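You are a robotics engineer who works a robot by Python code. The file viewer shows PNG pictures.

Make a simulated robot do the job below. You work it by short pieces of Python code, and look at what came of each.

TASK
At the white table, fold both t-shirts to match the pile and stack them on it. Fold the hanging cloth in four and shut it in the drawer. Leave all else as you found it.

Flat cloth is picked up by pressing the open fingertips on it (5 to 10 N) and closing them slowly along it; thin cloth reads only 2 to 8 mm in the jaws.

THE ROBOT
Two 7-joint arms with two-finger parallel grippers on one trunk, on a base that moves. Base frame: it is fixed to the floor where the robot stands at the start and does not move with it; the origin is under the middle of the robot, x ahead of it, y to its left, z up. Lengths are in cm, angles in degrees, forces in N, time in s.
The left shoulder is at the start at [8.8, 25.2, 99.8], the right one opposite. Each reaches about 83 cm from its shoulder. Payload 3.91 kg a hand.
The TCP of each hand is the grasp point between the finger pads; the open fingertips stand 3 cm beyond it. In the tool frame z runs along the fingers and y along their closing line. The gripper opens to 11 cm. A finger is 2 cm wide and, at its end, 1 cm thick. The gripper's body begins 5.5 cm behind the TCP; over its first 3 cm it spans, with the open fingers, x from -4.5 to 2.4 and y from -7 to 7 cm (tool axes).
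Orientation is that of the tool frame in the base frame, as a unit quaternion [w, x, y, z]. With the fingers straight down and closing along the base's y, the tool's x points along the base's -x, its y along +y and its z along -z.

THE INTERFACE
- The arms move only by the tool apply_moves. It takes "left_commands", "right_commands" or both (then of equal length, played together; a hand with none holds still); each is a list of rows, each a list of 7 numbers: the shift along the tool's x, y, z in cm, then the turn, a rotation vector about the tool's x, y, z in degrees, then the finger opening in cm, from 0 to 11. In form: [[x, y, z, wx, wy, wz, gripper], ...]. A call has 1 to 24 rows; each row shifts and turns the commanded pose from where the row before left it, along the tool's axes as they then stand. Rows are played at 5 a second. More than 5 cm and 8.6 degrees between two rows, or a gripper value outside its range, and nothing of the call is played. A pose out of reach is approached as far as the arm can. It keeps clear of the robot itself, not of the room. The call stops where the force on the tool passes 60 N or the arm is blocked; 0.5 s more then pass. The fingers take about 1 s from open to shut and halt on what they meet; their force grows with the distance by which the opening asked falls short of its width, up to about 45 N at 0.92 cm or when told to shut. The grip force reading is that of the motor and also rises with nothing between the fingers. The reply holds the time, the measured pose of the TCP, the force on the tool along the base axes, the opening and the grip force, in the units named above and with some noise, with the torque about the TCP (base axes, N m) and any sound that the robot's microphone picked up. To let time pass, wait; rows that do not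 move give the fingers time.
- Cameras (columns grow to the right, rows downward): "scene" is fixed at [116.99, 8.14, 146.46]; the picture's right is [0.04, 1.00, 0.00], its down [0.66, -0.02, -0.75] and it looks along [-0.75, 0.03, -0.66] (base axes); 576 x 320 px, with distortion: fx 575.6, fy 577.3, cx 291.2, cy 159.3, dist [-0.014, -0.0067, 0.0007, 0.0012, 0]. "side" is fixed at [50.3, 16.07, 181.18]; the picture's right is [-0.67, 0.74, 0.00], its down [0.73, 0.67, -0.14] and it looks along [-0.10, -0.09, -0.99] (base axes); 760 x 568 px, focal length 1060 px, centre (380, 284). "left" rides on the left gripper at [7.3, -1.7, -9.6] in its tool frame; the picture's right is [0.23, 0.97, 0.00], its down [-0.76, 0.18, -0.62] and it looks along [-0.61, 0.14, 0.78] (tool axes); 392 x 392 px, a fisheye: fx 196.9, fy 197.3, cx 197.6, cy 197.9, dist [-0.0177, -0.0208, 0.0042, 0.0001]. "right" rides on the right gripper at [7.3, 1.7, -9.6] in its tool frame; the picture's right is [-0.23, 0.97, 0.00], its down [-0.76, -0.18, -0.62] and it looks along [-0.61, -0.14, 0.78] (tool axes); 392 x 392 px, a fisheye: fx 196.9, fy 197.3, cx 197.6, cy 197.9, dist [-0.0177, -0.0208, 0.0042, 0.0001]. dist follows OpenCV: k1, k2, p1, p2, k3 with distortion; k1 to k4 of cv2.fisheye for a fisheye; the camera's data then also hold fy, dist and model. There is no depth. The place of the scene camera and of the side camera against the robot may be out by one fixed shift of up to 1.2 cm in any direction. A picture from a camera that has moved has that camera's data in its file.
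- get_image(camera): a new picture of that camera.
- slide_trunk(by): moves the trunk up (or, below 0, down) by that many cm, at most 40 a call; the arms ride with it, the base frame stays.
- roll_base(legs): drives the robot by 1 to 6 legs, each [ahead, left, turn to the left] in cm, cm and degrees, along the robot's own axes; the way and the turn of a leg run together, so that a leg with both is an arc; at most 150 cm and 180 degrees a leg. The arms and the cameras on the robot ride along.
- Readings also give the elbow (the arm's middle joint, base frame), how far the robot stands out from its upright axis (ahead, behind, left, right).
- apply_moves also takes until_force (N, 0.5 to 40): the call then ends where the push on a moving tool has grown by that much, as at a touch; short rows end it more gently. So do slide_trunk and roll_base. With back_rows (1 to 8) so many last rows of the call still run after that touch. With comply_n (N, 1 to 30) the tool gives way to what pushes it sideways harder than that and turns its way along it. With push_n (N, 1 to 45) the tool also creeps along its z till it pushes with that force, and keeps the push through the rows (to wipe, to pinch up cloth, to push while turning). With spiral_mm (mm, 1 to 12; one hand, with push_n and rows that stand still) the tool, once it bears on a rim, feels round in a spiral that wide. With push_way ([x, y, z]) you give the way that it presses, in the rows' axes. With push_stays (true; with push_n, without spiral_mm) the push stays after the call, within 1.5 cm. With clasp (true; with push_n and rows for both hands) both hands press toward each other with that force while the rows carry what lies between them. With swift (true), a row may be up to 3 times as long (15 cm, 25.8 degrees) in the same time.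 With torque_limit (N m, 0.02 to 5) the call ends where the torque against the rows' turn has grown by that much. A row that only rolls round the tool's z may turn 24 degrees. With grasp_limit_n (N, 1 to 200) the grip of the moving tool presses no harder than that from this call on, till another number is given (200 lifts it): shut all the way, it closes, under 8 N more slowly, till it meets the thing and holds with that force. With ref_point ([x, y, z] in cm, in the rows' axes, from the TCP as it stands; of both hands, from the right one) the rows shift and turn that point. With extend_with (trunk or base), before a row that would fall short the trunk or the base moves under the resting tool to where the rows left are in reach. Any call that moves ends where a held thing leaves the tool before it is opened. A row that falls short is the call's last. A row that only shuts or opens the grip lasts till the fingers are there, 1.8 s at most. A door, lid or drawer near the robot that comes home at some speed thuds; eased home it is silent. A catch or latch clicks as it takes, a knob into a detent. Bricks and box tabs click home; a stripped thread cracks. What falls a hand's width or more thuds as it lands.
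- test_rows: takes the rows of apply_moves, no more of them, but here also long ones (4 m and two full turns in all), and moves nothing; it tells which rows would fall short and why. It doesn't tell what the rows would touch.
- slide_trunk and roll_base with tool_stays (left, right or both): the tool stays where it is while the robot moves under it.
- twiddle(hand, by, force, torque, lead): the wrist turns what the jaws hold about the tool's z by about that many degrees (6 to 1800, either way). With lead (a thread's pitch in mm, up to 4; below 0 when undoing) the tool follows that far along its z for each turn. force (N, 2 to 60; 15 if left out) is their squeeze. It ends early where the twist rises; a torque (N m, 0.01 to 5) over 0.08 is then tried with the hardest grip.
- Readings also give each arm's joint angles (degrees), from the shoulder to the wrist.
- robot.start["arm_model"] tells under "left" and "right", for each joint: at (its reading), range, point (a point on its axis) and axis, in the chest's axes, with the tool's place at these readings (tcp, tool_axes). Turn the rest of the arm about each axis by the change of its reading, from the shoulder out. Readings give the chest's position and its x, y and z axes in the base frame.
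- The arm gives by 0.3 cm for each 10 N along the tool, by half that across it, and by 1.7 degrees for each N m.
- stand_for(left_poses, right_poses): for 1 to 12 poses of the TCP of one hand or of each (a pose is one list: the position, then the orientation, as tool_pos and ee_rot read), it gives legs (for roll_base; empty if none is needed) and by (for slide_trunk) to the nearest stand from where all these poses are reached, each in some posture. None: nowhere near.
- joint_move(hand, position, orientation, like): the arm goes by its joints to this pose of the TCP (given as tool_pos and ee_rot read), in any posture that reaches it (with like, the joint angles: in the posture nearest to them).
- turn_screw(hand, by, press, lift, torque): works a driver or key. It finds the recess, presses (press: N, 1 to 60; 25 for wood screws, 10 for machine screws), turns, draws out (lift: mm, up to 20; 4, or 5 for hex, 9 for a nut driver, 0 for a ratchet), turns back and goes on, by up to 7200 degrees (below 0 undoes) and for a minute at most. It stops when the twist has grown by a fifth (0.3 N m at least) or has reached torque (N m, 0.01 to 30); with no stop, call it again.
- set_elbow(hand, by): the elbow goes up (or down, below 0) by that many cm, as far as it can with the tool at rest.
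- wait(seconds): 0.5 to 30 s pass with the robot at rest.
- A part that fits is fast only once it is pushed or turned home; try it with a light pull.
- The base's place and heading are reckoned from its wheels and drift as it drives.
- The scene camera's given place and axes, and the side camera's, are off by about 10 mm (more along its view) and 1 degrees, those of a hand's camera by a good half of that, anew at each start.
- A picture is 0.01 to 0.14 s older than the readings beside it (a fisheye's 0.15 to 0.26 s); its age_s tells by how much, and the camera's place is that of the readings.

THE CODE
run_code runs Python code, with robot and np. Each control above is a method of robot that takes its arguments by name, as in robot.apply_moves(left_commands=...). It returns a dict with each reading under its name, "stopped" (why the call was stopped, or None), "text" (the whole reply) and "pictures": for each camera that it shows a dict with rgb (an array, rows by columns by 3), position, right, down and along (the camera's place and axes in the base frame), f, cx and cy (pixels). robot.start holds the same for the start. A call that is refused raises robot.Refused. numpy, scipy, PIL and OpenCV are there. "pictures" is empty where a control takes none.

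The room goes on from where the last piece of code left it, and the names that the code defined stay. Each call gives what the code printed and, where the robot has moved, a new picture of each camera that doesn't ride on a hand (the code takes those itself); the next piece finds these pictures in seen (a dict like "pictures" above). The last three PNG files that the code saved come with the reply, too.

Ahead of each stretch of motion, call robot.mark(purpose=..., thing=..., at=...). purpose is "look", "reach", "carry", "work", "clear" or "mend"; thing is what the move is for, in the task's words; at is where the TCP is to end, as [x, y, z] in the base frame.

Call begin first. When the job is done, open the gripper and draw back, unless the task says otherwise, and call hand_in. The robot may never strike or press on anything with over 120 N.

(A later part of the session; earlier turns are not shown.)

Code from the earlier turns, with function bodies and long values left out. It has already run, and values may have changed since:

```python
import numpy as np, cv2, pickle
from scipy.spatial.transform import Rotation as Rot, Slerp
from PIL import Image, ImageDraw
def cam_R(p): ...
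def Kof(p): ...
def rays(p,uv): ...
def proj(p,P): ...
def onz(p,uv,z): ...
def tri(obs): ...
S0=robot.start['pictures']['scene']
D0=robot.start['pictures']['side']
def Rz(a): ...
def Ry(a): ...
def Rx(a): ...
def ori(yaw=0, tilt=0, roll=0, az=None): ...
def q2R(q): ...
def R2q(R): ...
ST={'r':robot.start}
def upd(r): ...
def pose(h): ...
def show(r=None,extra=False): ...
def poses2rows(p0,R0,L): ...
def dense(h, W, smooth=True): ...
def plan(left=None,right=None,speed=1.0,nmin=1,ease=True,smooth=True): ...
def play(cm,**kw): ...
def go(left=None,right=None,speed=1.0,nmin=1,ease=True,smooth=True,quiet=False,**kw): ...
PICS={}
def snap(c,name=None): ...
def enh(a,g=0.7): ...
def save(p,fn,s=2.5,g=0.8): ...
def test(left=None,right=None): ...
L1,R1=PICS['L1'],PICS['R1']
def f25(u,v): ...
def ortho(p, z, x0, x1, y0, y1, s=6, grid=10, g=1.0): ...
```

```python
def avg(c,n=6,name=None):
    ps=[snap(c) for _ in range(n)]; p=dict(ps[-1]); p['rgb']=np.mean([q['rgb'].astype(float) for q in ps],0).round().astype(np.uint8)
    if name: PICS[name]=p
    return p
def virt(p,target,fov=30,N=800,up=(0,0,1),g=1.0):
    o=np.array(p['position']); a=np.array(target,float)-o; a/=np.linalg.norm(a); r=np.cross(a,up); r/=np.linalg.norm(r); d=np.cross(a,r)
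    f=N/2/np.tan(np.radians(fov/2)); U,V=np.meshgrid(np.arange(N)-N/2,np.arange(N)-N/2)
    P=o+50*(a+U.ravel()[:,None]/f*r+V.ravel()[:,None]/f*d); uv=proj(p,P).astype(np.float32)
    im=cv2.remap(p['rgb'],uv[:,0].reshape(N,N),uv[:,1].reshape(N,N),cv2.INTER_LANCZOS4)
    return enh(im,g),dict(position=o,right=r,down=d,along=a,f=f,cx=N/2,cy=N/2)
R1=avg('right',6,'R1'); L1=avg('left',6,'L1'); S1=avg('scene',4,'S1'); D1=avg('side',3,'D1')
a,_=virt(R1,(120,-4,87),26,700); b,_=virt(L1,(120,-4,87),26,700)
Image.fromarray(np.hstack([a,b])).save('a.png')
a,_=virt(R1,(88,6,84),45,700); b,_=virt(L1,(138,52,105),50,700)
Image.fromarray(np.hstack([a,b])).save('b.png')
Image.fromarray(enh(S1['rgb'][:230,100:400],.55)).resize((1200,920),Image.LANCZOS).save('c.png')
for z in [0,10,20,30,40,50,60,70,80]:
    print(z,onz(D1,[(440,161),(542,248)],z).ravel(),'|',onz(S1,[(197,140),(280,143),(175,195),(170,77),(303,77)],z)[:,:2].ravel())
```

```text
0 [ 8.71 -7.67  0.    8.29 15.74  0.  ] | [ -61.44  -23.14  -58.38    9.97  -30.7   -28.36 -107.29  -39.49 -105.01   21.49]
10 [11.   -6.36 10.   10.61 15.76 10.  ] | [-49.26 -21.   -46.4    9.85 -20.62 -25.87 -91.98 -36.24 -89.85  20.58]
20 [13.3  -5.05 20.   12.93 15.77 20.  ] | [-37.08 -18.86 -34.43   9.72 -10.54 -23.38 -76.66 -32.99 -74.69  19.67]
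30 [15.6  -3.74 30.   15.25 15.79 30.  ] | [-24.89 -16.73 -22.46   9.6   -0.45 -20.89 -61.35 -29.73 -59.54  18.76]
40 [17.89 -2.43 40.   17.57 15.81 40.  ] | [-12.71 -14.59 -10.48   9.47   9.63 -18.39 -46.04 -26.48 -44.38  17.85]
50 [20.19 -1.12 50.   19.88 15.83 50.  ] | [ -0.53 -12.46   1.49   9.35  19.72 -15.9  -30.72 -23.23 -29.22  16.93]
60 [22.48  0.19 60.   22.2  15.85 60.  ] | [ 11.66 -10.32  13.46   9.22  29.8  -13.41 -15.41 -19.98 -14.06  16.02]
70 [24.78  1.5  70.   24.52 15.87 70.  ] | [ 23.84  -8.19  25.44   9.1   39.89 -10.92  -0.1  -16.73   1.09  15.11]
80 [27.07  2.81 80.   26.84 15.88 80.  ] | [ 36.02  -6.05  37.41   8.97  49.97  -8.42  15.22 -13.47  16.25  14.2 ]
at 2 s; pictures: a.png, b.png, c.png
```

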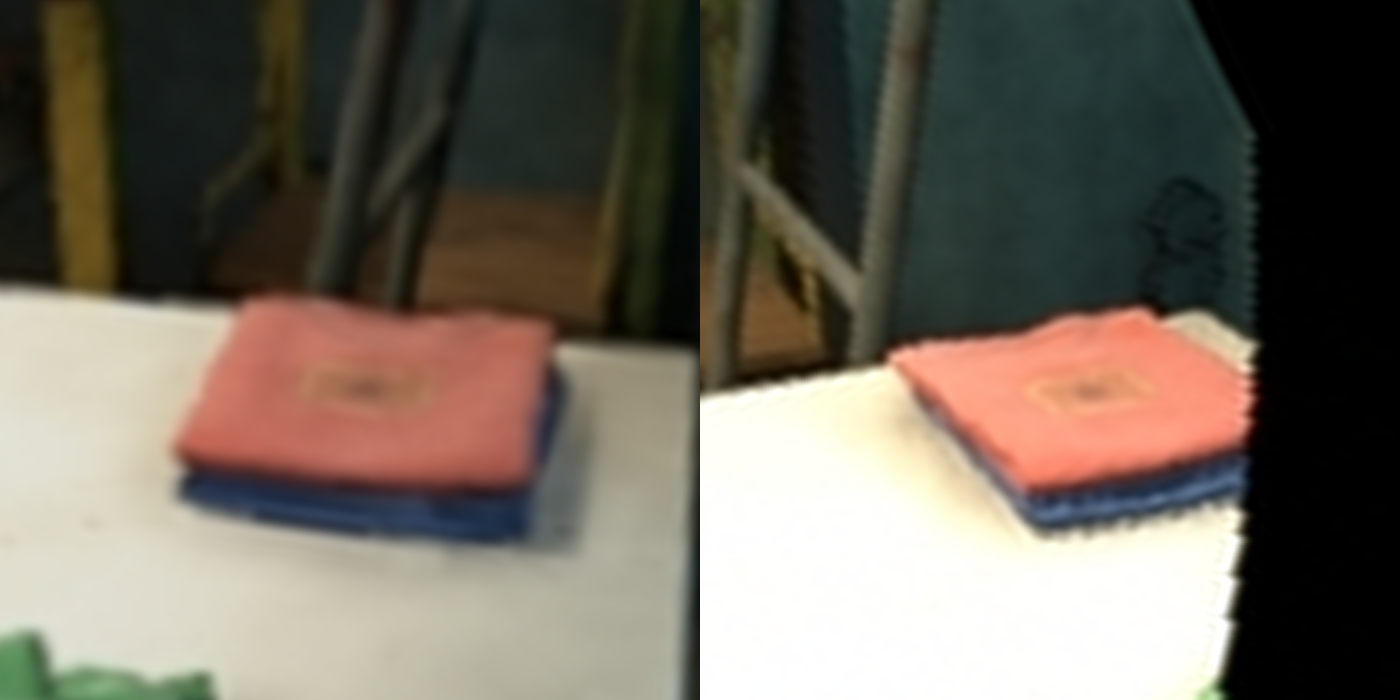

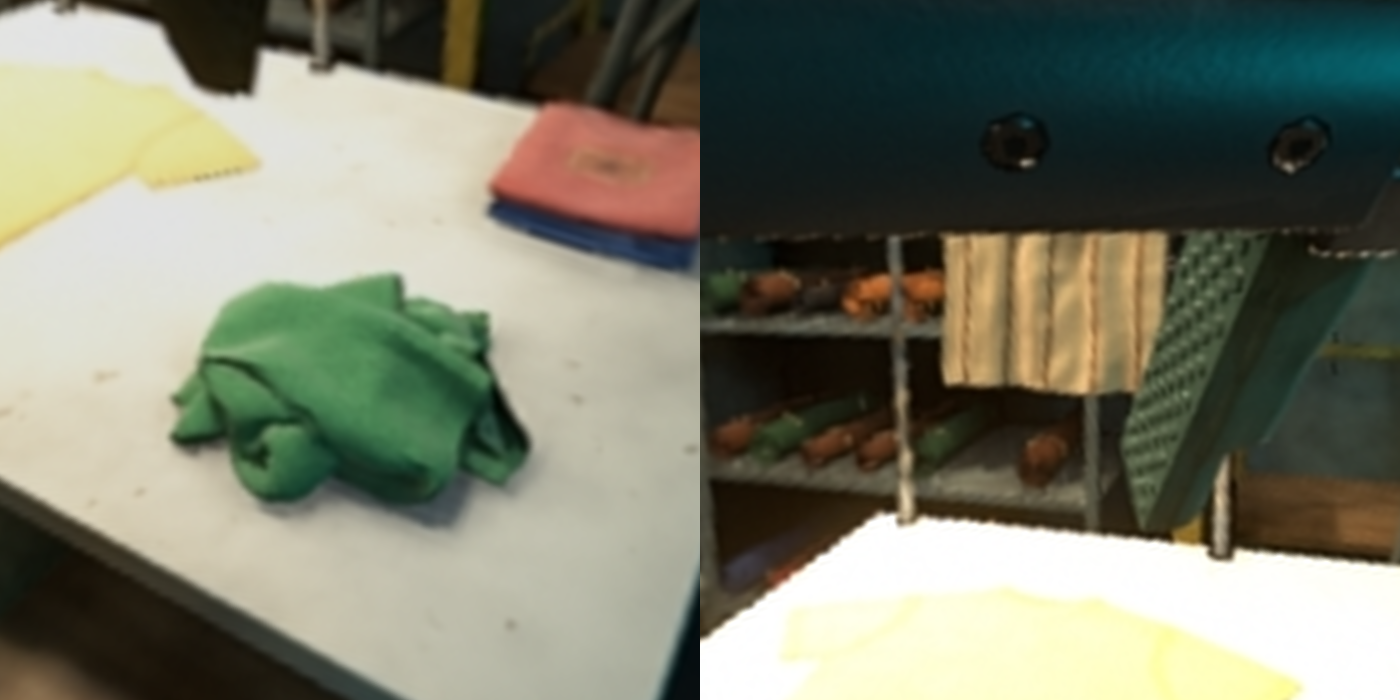

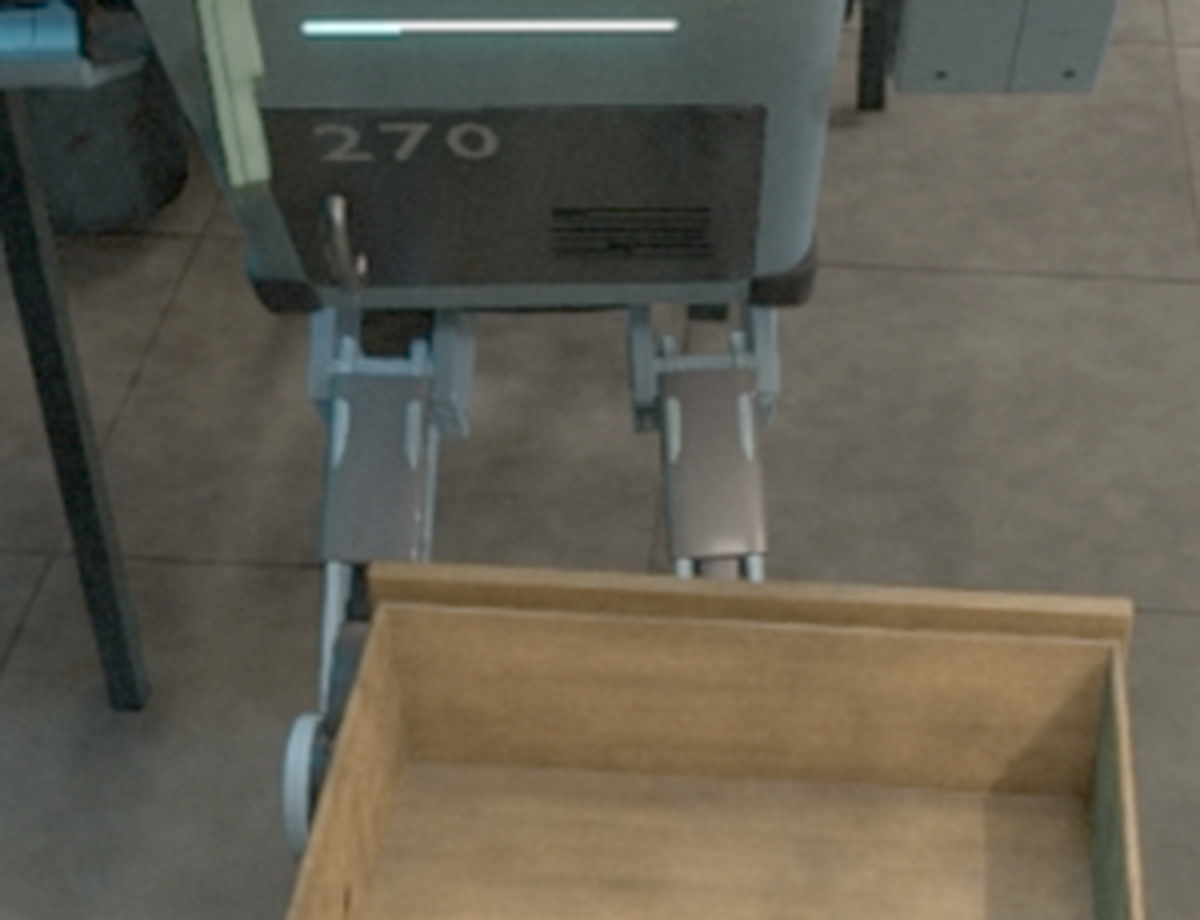

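```python
ZT=82.5
Image.fromarray(ortho(L1,ZT,65,140,15,90,12,grid=5,g=3)).save('a.png')
Image.fromarray(ortho(R1,ZT+4,100,140,-25,15,18,grid=5,g=1)).save('b.png')
def P7(p,R): return [*map(float,p),*R2q(R)]
o=ori(-6)
for nm,Lp,Rp in [('right fold',[P7((106,29,85.5),o),P7((108,45,100),o),P7((110,60,87),o)],[P7((79,39,85.5),o),P7((80,46,93),o),P7((80,53,87),o)]),
  ('left fold',[P7((82,69,85.5),o),P7((81,55,87),o)],[P7((110,71,85.5),o),P7((108,43,87),o)]),
  ('half',[P7((81,60,85.5),ori(-96)),P7((120,56,88),ori(-96))],[P7((80,48,85.5),ori(84)),P7((119,44,88),ori(84))])]:
    r=robot.stand_for(left_poses=Lp,right_poses=Rp); print(nm,{k:v for k,v in r.items() if k in('legs','by')}, r['text'].split('\nat ')[0])
```

```text
right fold {'legs': [[60.0, 45.0, 0.0], [0.0, 0.0, -15.0]], 'by': 20.0} legs: [[60.0, 45.0, 0.0], [0.0, 0.0, -15.0]]
by: 20.0
left fold {'legs': [[52.5, 52.5, 0.0], [0.0, 0.0, 30.0]], 'by': 10.0} legs: [[52.5, 52.5, 0.0], [0.0, 0.0, 30.0]]
by: 10.0
half {'legs': None, 'by': None} legs: None
by: None
at 2 s; pictures: scene, side, a.png, b.png
```

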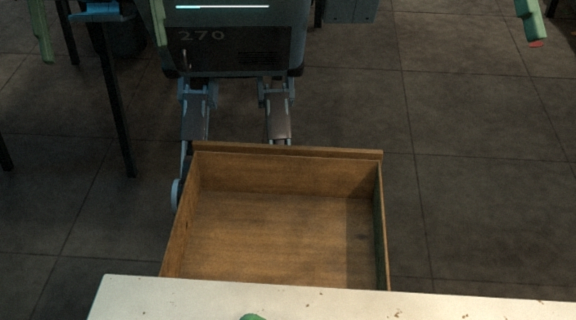

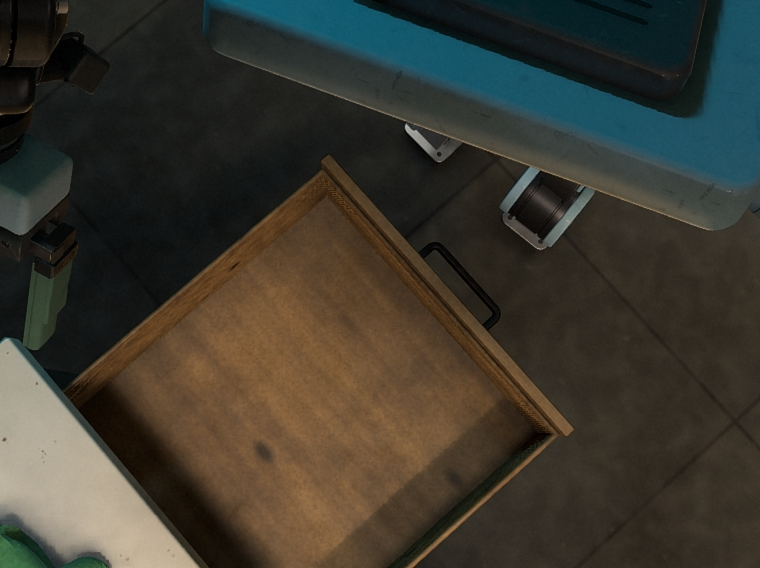

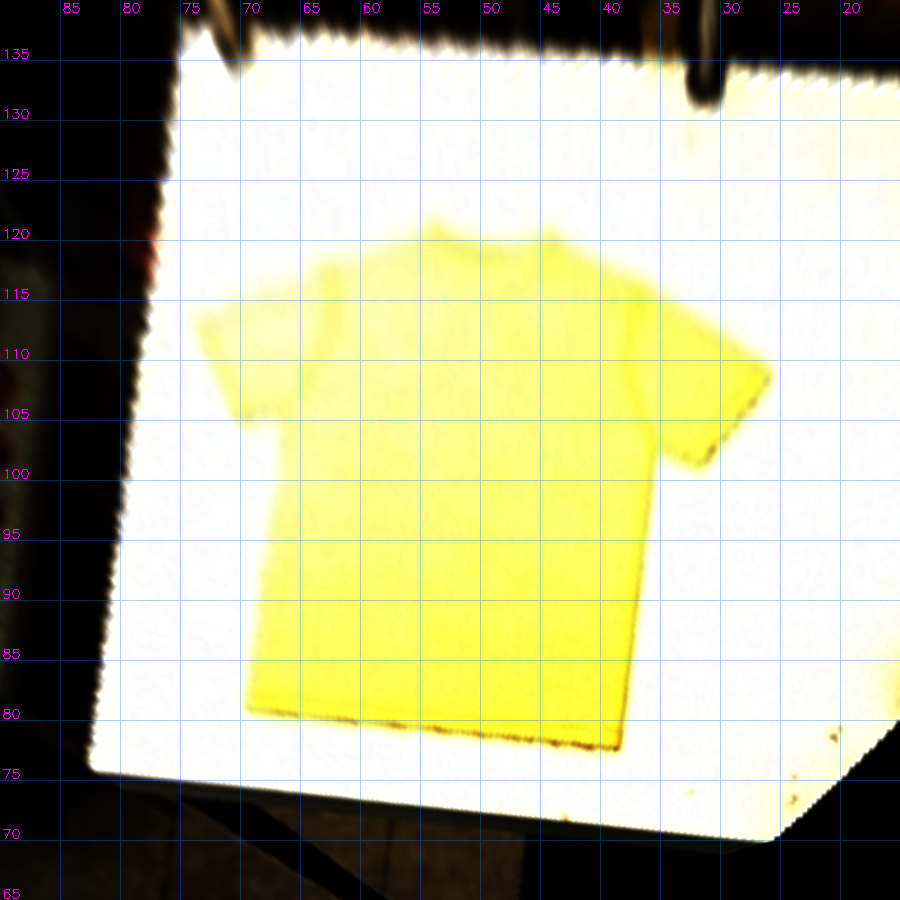

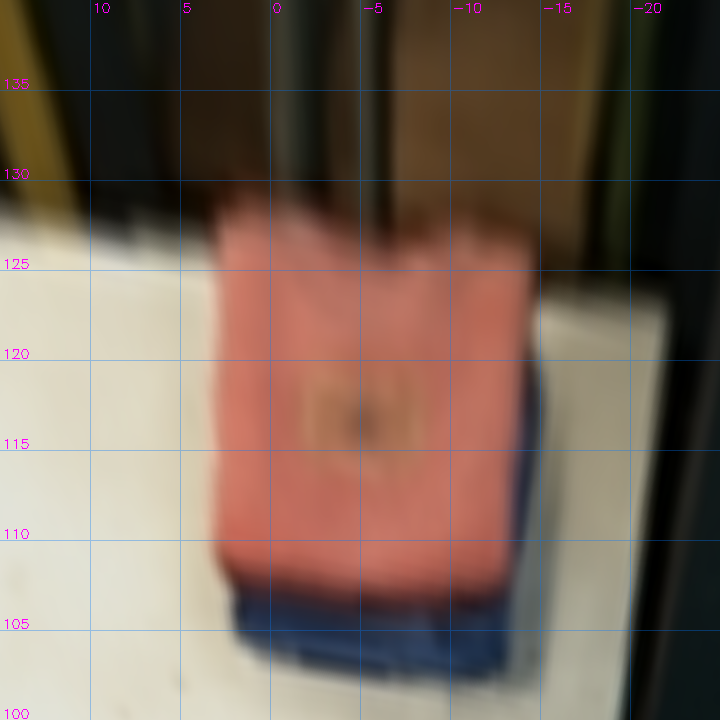

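```python
AM=robot.start['arm_model']
def fk(h,q,pts=False):
    m=AM[h]; R=np.eye(3); t=np.zeros(3); PP=[]; AA=[]
    for i in range(7):
        a=np.array(m['axis'][i]); p=np.array(m['point'][i])
        PP.append(R@p+t); AA.append(R@a)
        Ri=Rot.from_rotvec(a/np.linalg.norm(a)*np.radians(q[i]-m['at'][i])).as_matrix()
        t=t+R@(p-Ri@p); R=R@Ri
    T=R@np.array(m['tcp'])+t; RT=R@np.array(m['tool_axes']).T
    return (T,RT,np.array(PP),np.array(AA)) if pts else (T,RT)
def chest(r=None):
    r=r or ST['r']; return np.array(r['chest position']),np.array(r['chest axes']).T
for h in ['left','right']:
    T,RT,PP,AA=fk(h,ST['r'][h+'_joint angles'],True); c,C=chest(); print(c+C@T,(C@RT)[:,2],c+C@PP[3],np.linalg.norm(PP[3]-PP[1]),np.linalg.norm(PP[5]-PP[3]),np.linalg.norm(T-PP[5]))
robot.mark(purpose="reach",thing="yellow t-shirt",at=[60,42,130])
r=upd(robot.slide_trunk(by=15)); show(extra=True); print(r['chest axes'])
save(avg('left',3,'L2'),'a.png'); save(avg('right',3,'R2'),'b.png')
```

```text
[ 60.    41.97 118.08] [ 0.63  0.23 -0.74] [ 21.25  48.07 120.83] 33.41955619752582 30.860705647888075 18.99851839999932
[ 59.96 -10.04 116.07] [ 0.62  0.16 -0.77] [ 37.15 -36.36 113.61] 33.409797705869565 30.86292770446332 18.999684125558986
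t 4.8 stopped: None
  left [ 60.09  42.02 132.87] z [ 0.63  0.23 -0.74] y [-0.34  0.94 -0.  ] F [0.5, 0.8, 1.0] w 11.0 gf 0.0
     J [0.1, 139.2, 43.0, 74.7, 104.5, -72.0, 40.4] elb [19.8, 45.41, 137.19]
  right [ 60.08 -10.01 130.88] z [ 0.62  0.16 -0.77] y [-0.26  0.97 -0.  ] F [-0.6, 0.4, 1.1] w 11.0 gf 0.1
     J [140.4, 22.0, -69.9, 77.5, -100.7, 93.3, -139.4] elb [34.9, -35.1, 128.41]
  base [0.12, 0.02, 0.2] chest [4.46, -0.0, 115.25] trunk [-40.7, 10.7] out [65.0, 29.0, 53.0, 43.0]
[[0.8976, -0.0001, -0.4409], [0.0, 1.0, -0.0001], [0.4409, 0.0001, 0.8976]]
at 5 s; pictures: scene, side, a.png, b.png
```

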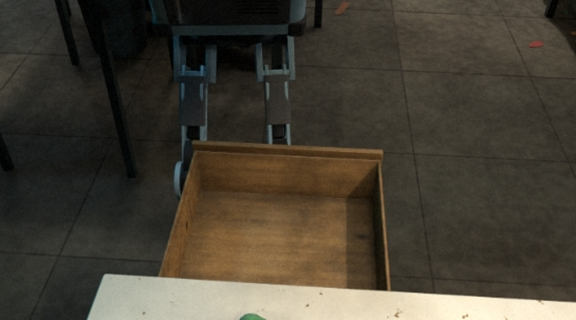

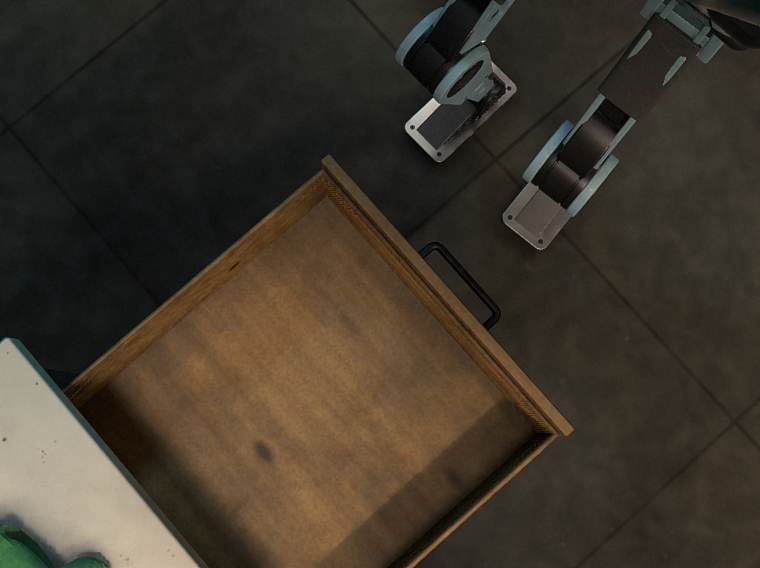

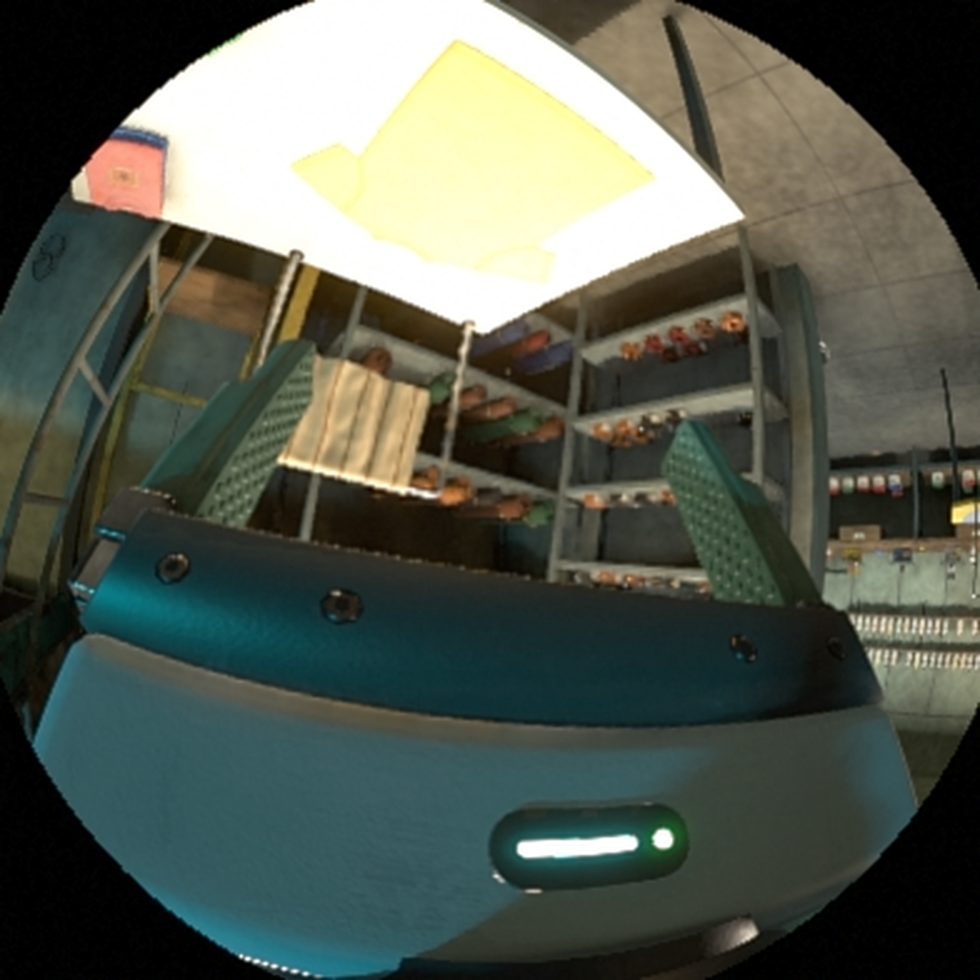

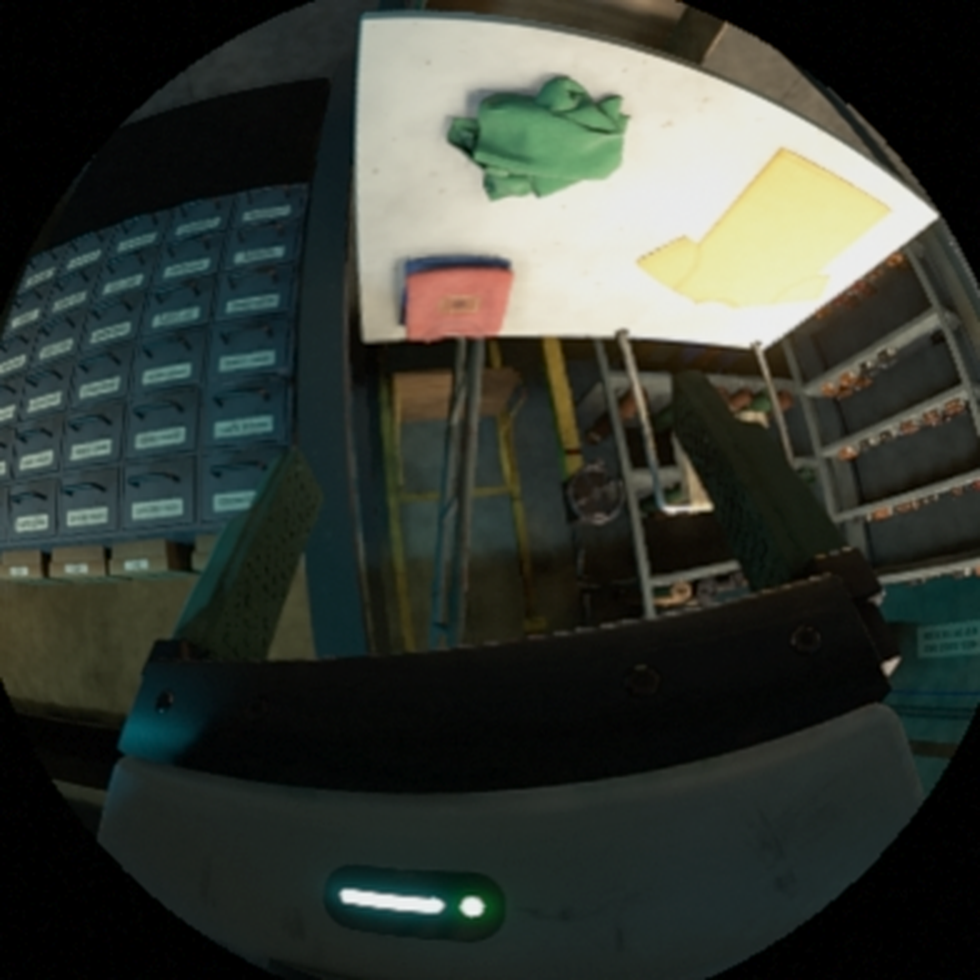

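```python
S2=avg('scene',4,'S2'); D2=avg('side',3,'D2'); L2,R2=PICS['L2'],PICS['R2']
Image.fromarray(enh(S2['rgb'][:230,100:400],.55)).resize((1200,920),Image.LANCZOS).save('c.png')
print('shelf post',tri([(L1,f25(757,330)),(L2,f25(752,305))]),tri([(L2,f25(736,321)),(R2,f25(886,262))]))
print('rail R corner',tri([(R1,f25(676,587)),(R2,f25(664,510))]))
print('cloth corners',tri([(L1,f25(416,462)),(L2,f25(430,391))]),tri([(L2,f25(280,461)),(R2,f25(691,506))]))
for z in [50,60,70,75,80,85,90]:
    print(z,onz(S2,[(173,35),(303,35),(175,78),(295,78)],z)[:,:2].ravel(),'|',onz(D2,[(642,15),(708,62),(660,113),(600,92)],z)[:,:2].ravel())
test(left=[((44,17,116),ori(0,0))],right=[((44,-17,116),ori(0,0))])
test(left=[((44,17,116),ori(0,10))],right=[((44,-17,116),ori(0,10))])
```

```text
shelf post (array([151.37, 210.54,  -3.81]), [0.49, 0.49]) (array([131.59, 158.22,  43.04]), [3.35, 3.35])
rail R corner (array([133.07,  29.49, 121.99]), [0.18, 0.18])
cloth corners (array([136.59,  65.17, 100.47]), [0.0, 0.0]) (array([141.19,  40.31, 120.64]), [0.27, 0.27])
50 [-56.12 -25.34 -54.45  18.22 -30.12 -21.65 -28.77  14.5 ] | [-11.87   5.23 -12.78  15.61  -3.45  15.43  -0.38   7.96]
60 [-38.17 -21.87 -36.68  17.18 -14.87 -18.56 -13.66  13.84] | [-7.13  6.06 -7.97 15.64  0.65 15.48  3.48  8.58]
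70 [-20.23 -18.4  -18.9   16.13   0.38 -15.48   1.45  13.18] | [-2.39  6.88 -3.16 15.68  4.75 15.53  7.35  9.2 ]
75 [-11.25 -16.66 -10.02  15.61   8.01 -13.93   9.01  12.85] | [-0.02  7.3  -0.76 15.7   6.8  15.56  9.28  9.5 ]
80 [ -2.28 -14.93  -1.13  15.09  15.63 -12.39  16.56  12.52] | [ 2.35  7.71  1.65 15.71  8.84 15.58 11.21  9.81]
85 [  6.69 -13.19   7.76  14.56  23.26 -10.84  24.12  12.19] | [ 4.72  8.12  4.05 15.73 10.89 15.6  13.14 10.12]
90 [ 15.67 -11.46  16.64  14.04  30.88  -9.3   31.67  11.86] | [ 7.09  8.54  6.46 15.75 12.94 15.63 15.07 10.43]
every row is in reach
every row is in reach
at 5 s; pictures: scene, side, c.png
```

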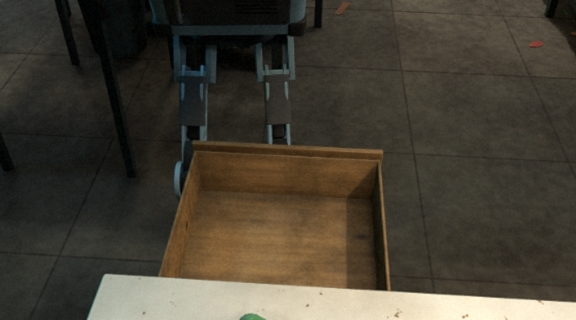

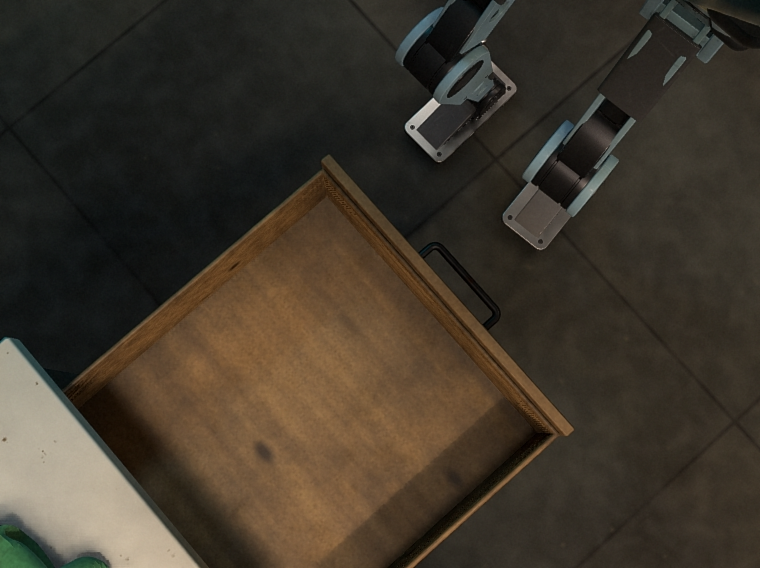

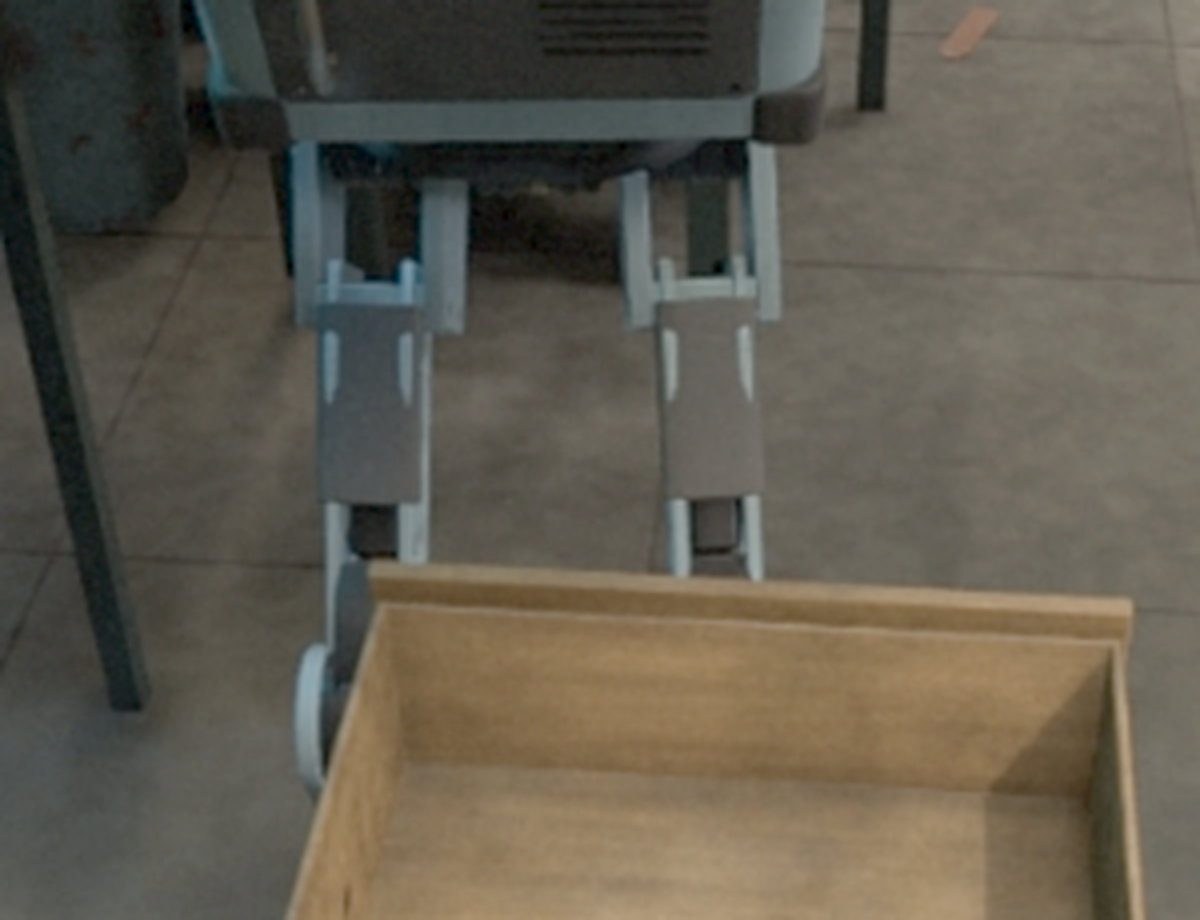

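```python
robot.mark(purpose="reach",thing="yellow t-shirt",at=[96,60,114])
go(left=[((43,10,114),ori(0,0),7)],right=[((47,-19,114),ori(0,0),7)])
r=upd(robot.roll_base(legs=[[12,50,0],[39,5,-6.2]])); show(extra=True)
save(avg('left',4,'L3'),'a.png',g=1); save(avg('right',4,'R3'),'b.png',g=1)
```

```text
t 7.4 stopped: None
  left [ 44.48  13.13 115.89] z [ 0.07  0.02 -1.  ] y [-0.04  1.    0.01] F [-0.1, 0.0, 0.2] w 7.25 gf 0.1
  right [ 47.71 -18.54 115.05] z [ 0.04  0.   -1.  ] y [-0.02  1.    0.  ] F [0.0, 0.0, 0.1] w 7.19 gf 0.0
t 14.7 stopped: None
  left [ 95.52  59.22 115.86] z [ 0.07  0.01 -1.  ] y [0.08 1.   0.01] F [0.2, -0.2, -0.1] w 7.25 gf 0.1
     J [-36.0, 146.7, 90.8, 104.4, 113.0, -99.1, 74.9] elb [86.19, 88.19, 128.41]
  right [ 95.24  27.45 115.03] z [ 0.04 -0.   -1.  ] y [0.09 1.   0.  ] F [0.0, 0.1, 0.1] w 7.19 gf 0.1
     J [137.6, 39.1, -84.7, 100.3, -71.7, 103.9, -117.0] elb [76.51, 3.9, 125.0]
  base [49.49, 51.09, -6.4] chest [54.18, 50.59, 115.42] trunk [-40.8, 10.6] out [52.0, 29.0, 47.0, 51.0]
at 15 s; pictures: scene, side, a.png, b.png
```

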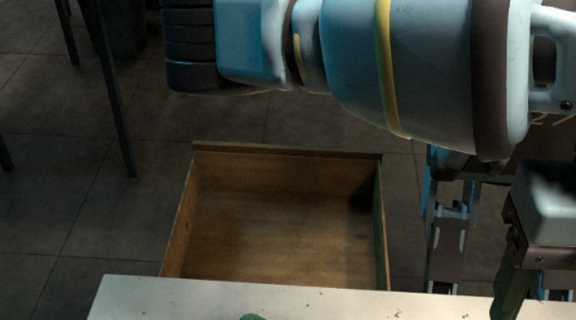

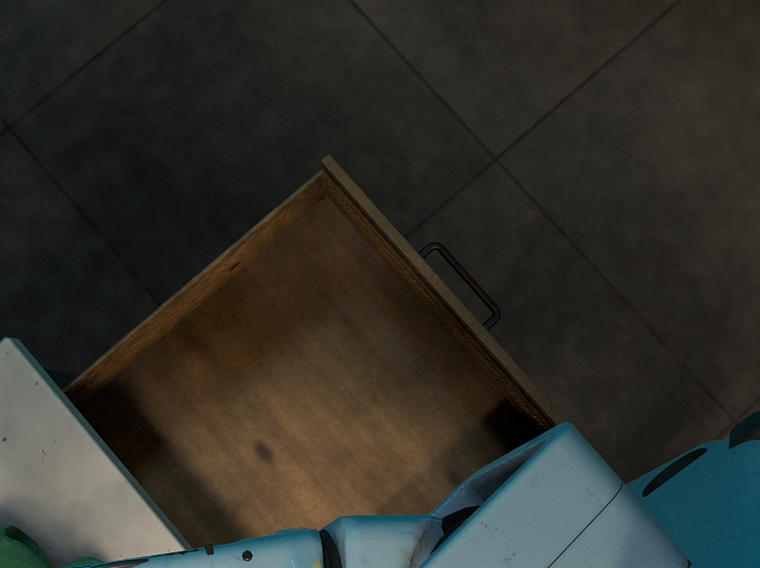

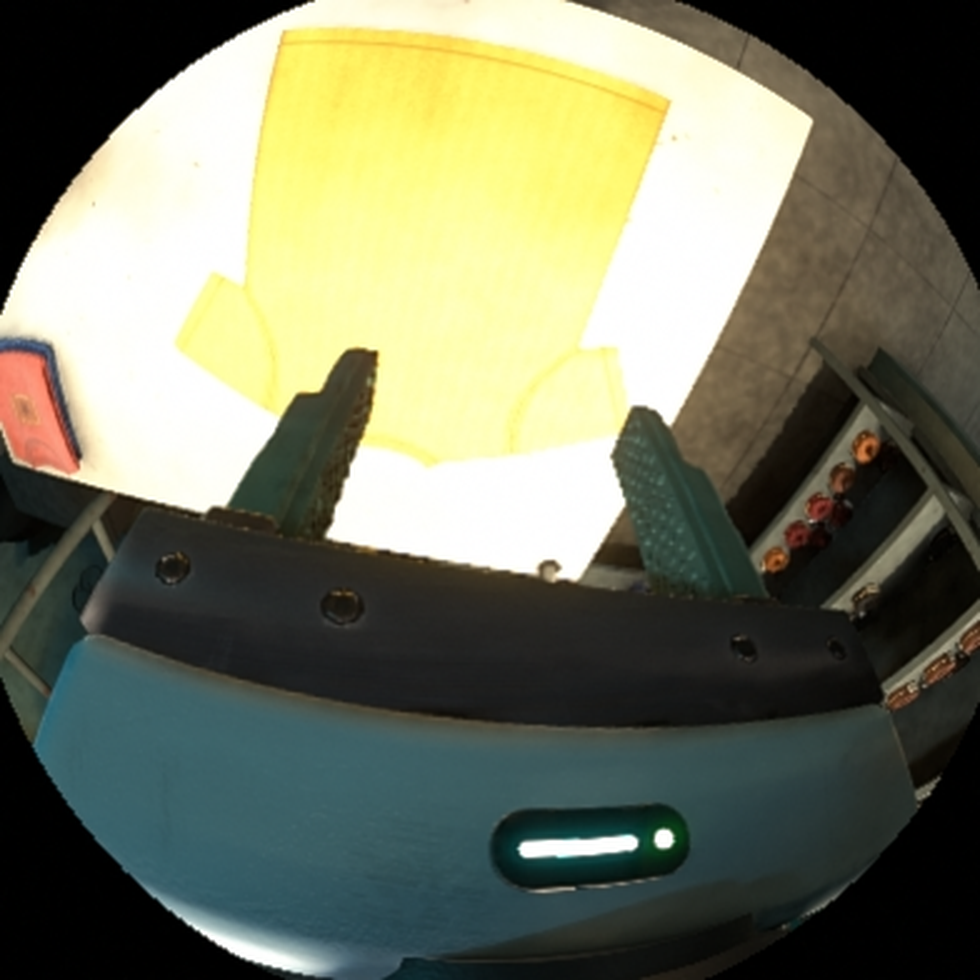

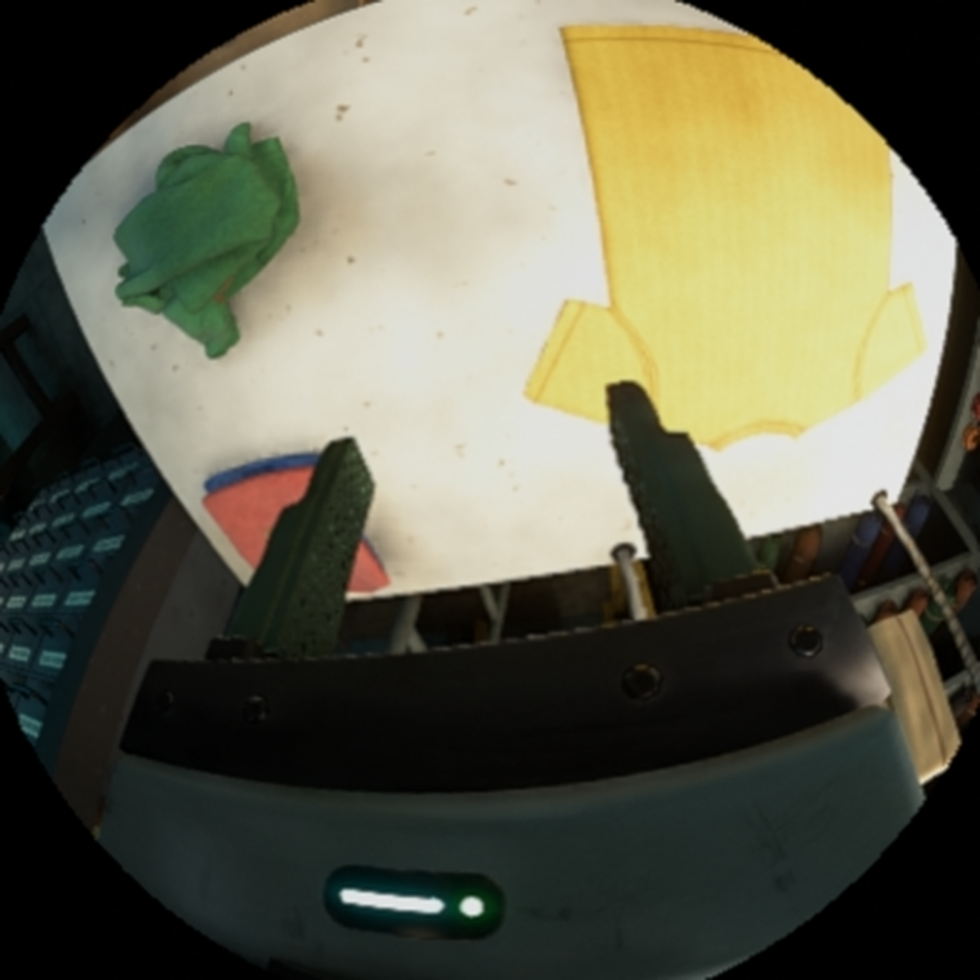

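```python
L3,R3=PICS['L3'],PICS['R3']
print(ST['r']['text'][:1500])
def blue(im): 
    return im
Image.fromarray(ortho(L3,ZT,65,140,-20,90,10,grid=5,g=3)).save('a.png')
Image.fromarray(ortho(R3,ZT,65,140,-20,90,10,grid=5,g=1.5)).save('b.png')
```

```text
clock: 14.7
left_tool_pos: [95.52, 59.22, 115.86]
left_ee_rot: [0.034, 0.038, 0.999, 0.005]
left_force: [0.2, -0.2, -0.1]
left_moment: [0.01, 0.03, 0.01]
left_grip_width: 7.25
left_grip_force: 0.1
left_joint angles: [-36.0, 146.7, 90.8, 104.4, 113.0, -99.1, 74.9]
left_elbow: [86.19, 88.19, 128.41]
right_tool_pos: [95.24, 27.45, 115.03]
right_ee_rot: [0.022, 0.046, 0.999, 0.001]
right_force: [0.0, 0.1, 0.1]
right_moment: [-0.02, 0.0, 0.0]
right_grip_width: 7.19
right_grip_force: 0.1
right_joint angles: [137.6, 39.1, -84.7, 100.3, -71.7, 103.9, -117.0]
right_elbow: [76.51, 3.9, 125.0]
trunk travel left (down, up): [-40.8, 10.6]
robot x, y, heading: [49.49, 51.09, -6.4]
stands out: [52.0, 29.0, 47.0, 51.0]
chest position: [54.18, 50.59, 115.42]
chest axes: [[0.8933, -0.0994, -0.4384], [0.1105, 0.9939, -0.0001], [0.4357, -0.0484, 0.8988]]
at 15 s; pictures: a.png, b.png
```

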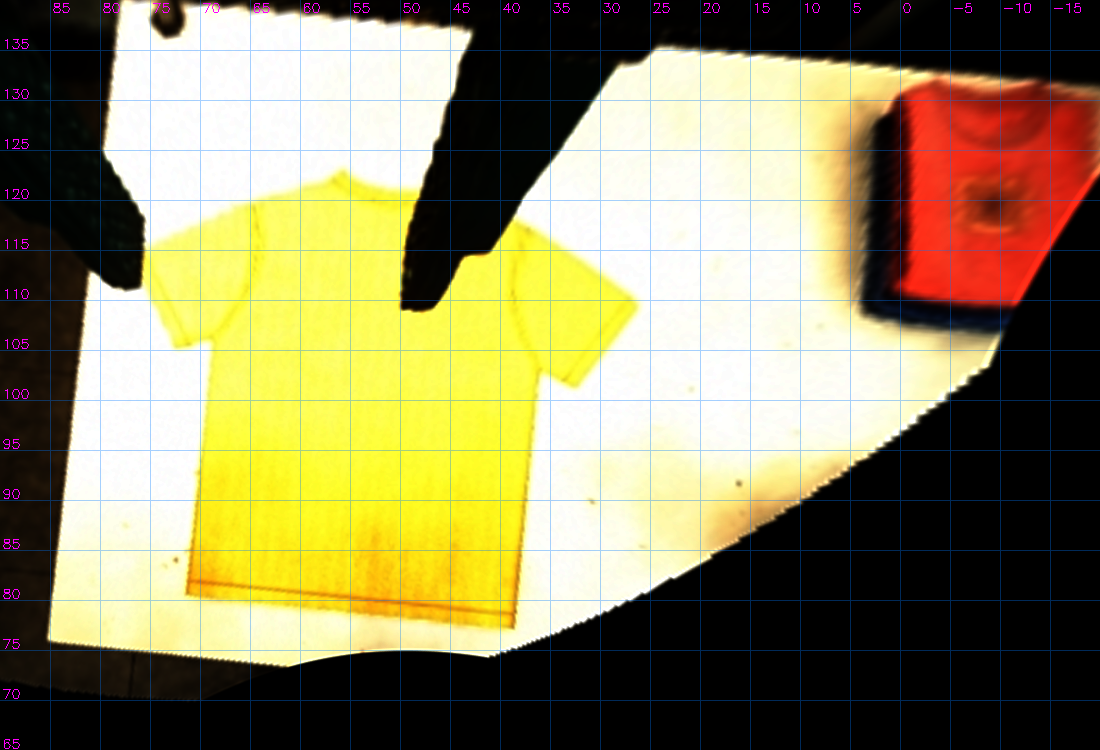

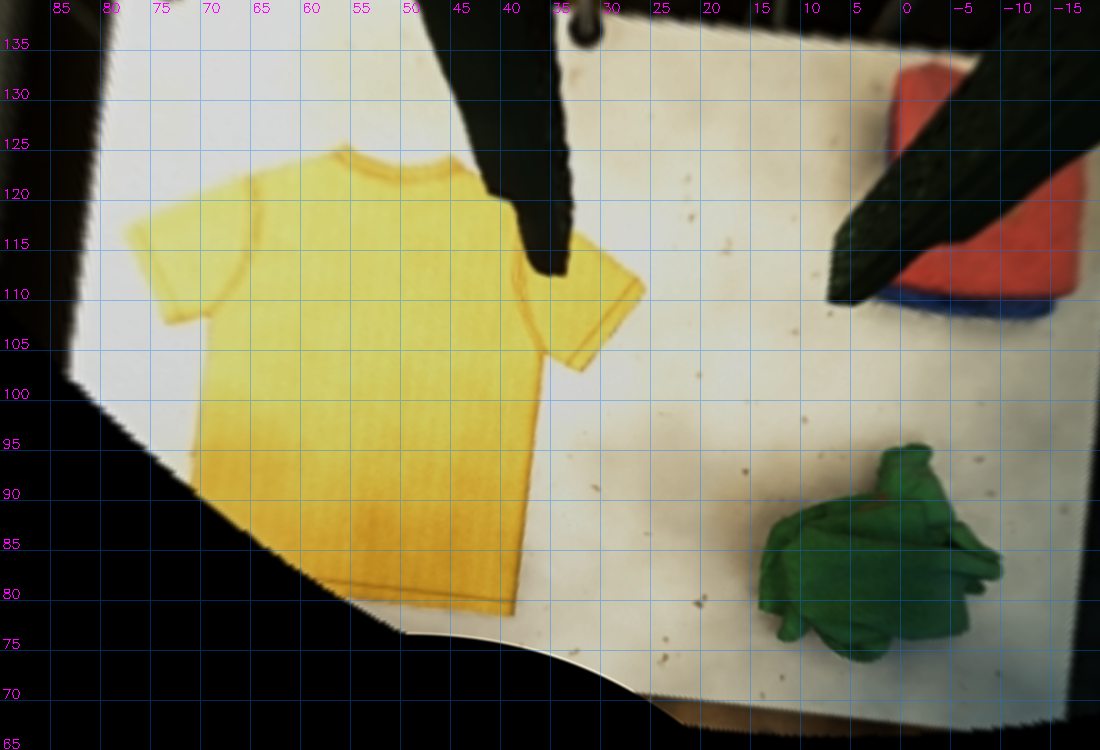

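```python
Image.fromarray(ortho(L2,ZT,65,140,-20,90,10,grid=5,g=3)).save('a.png')
Image.fromarray(ortho(R2,ZT,65,140,-20,90,10,grid=5,g=2)).save('b.png')
Image.fromarray(ortho(R1,ZT,65,140,-20,90,10,grid=5,g=2)).save('c.png')
```

```text
at 15 s; pictures: a.png, b.png, c.png
```

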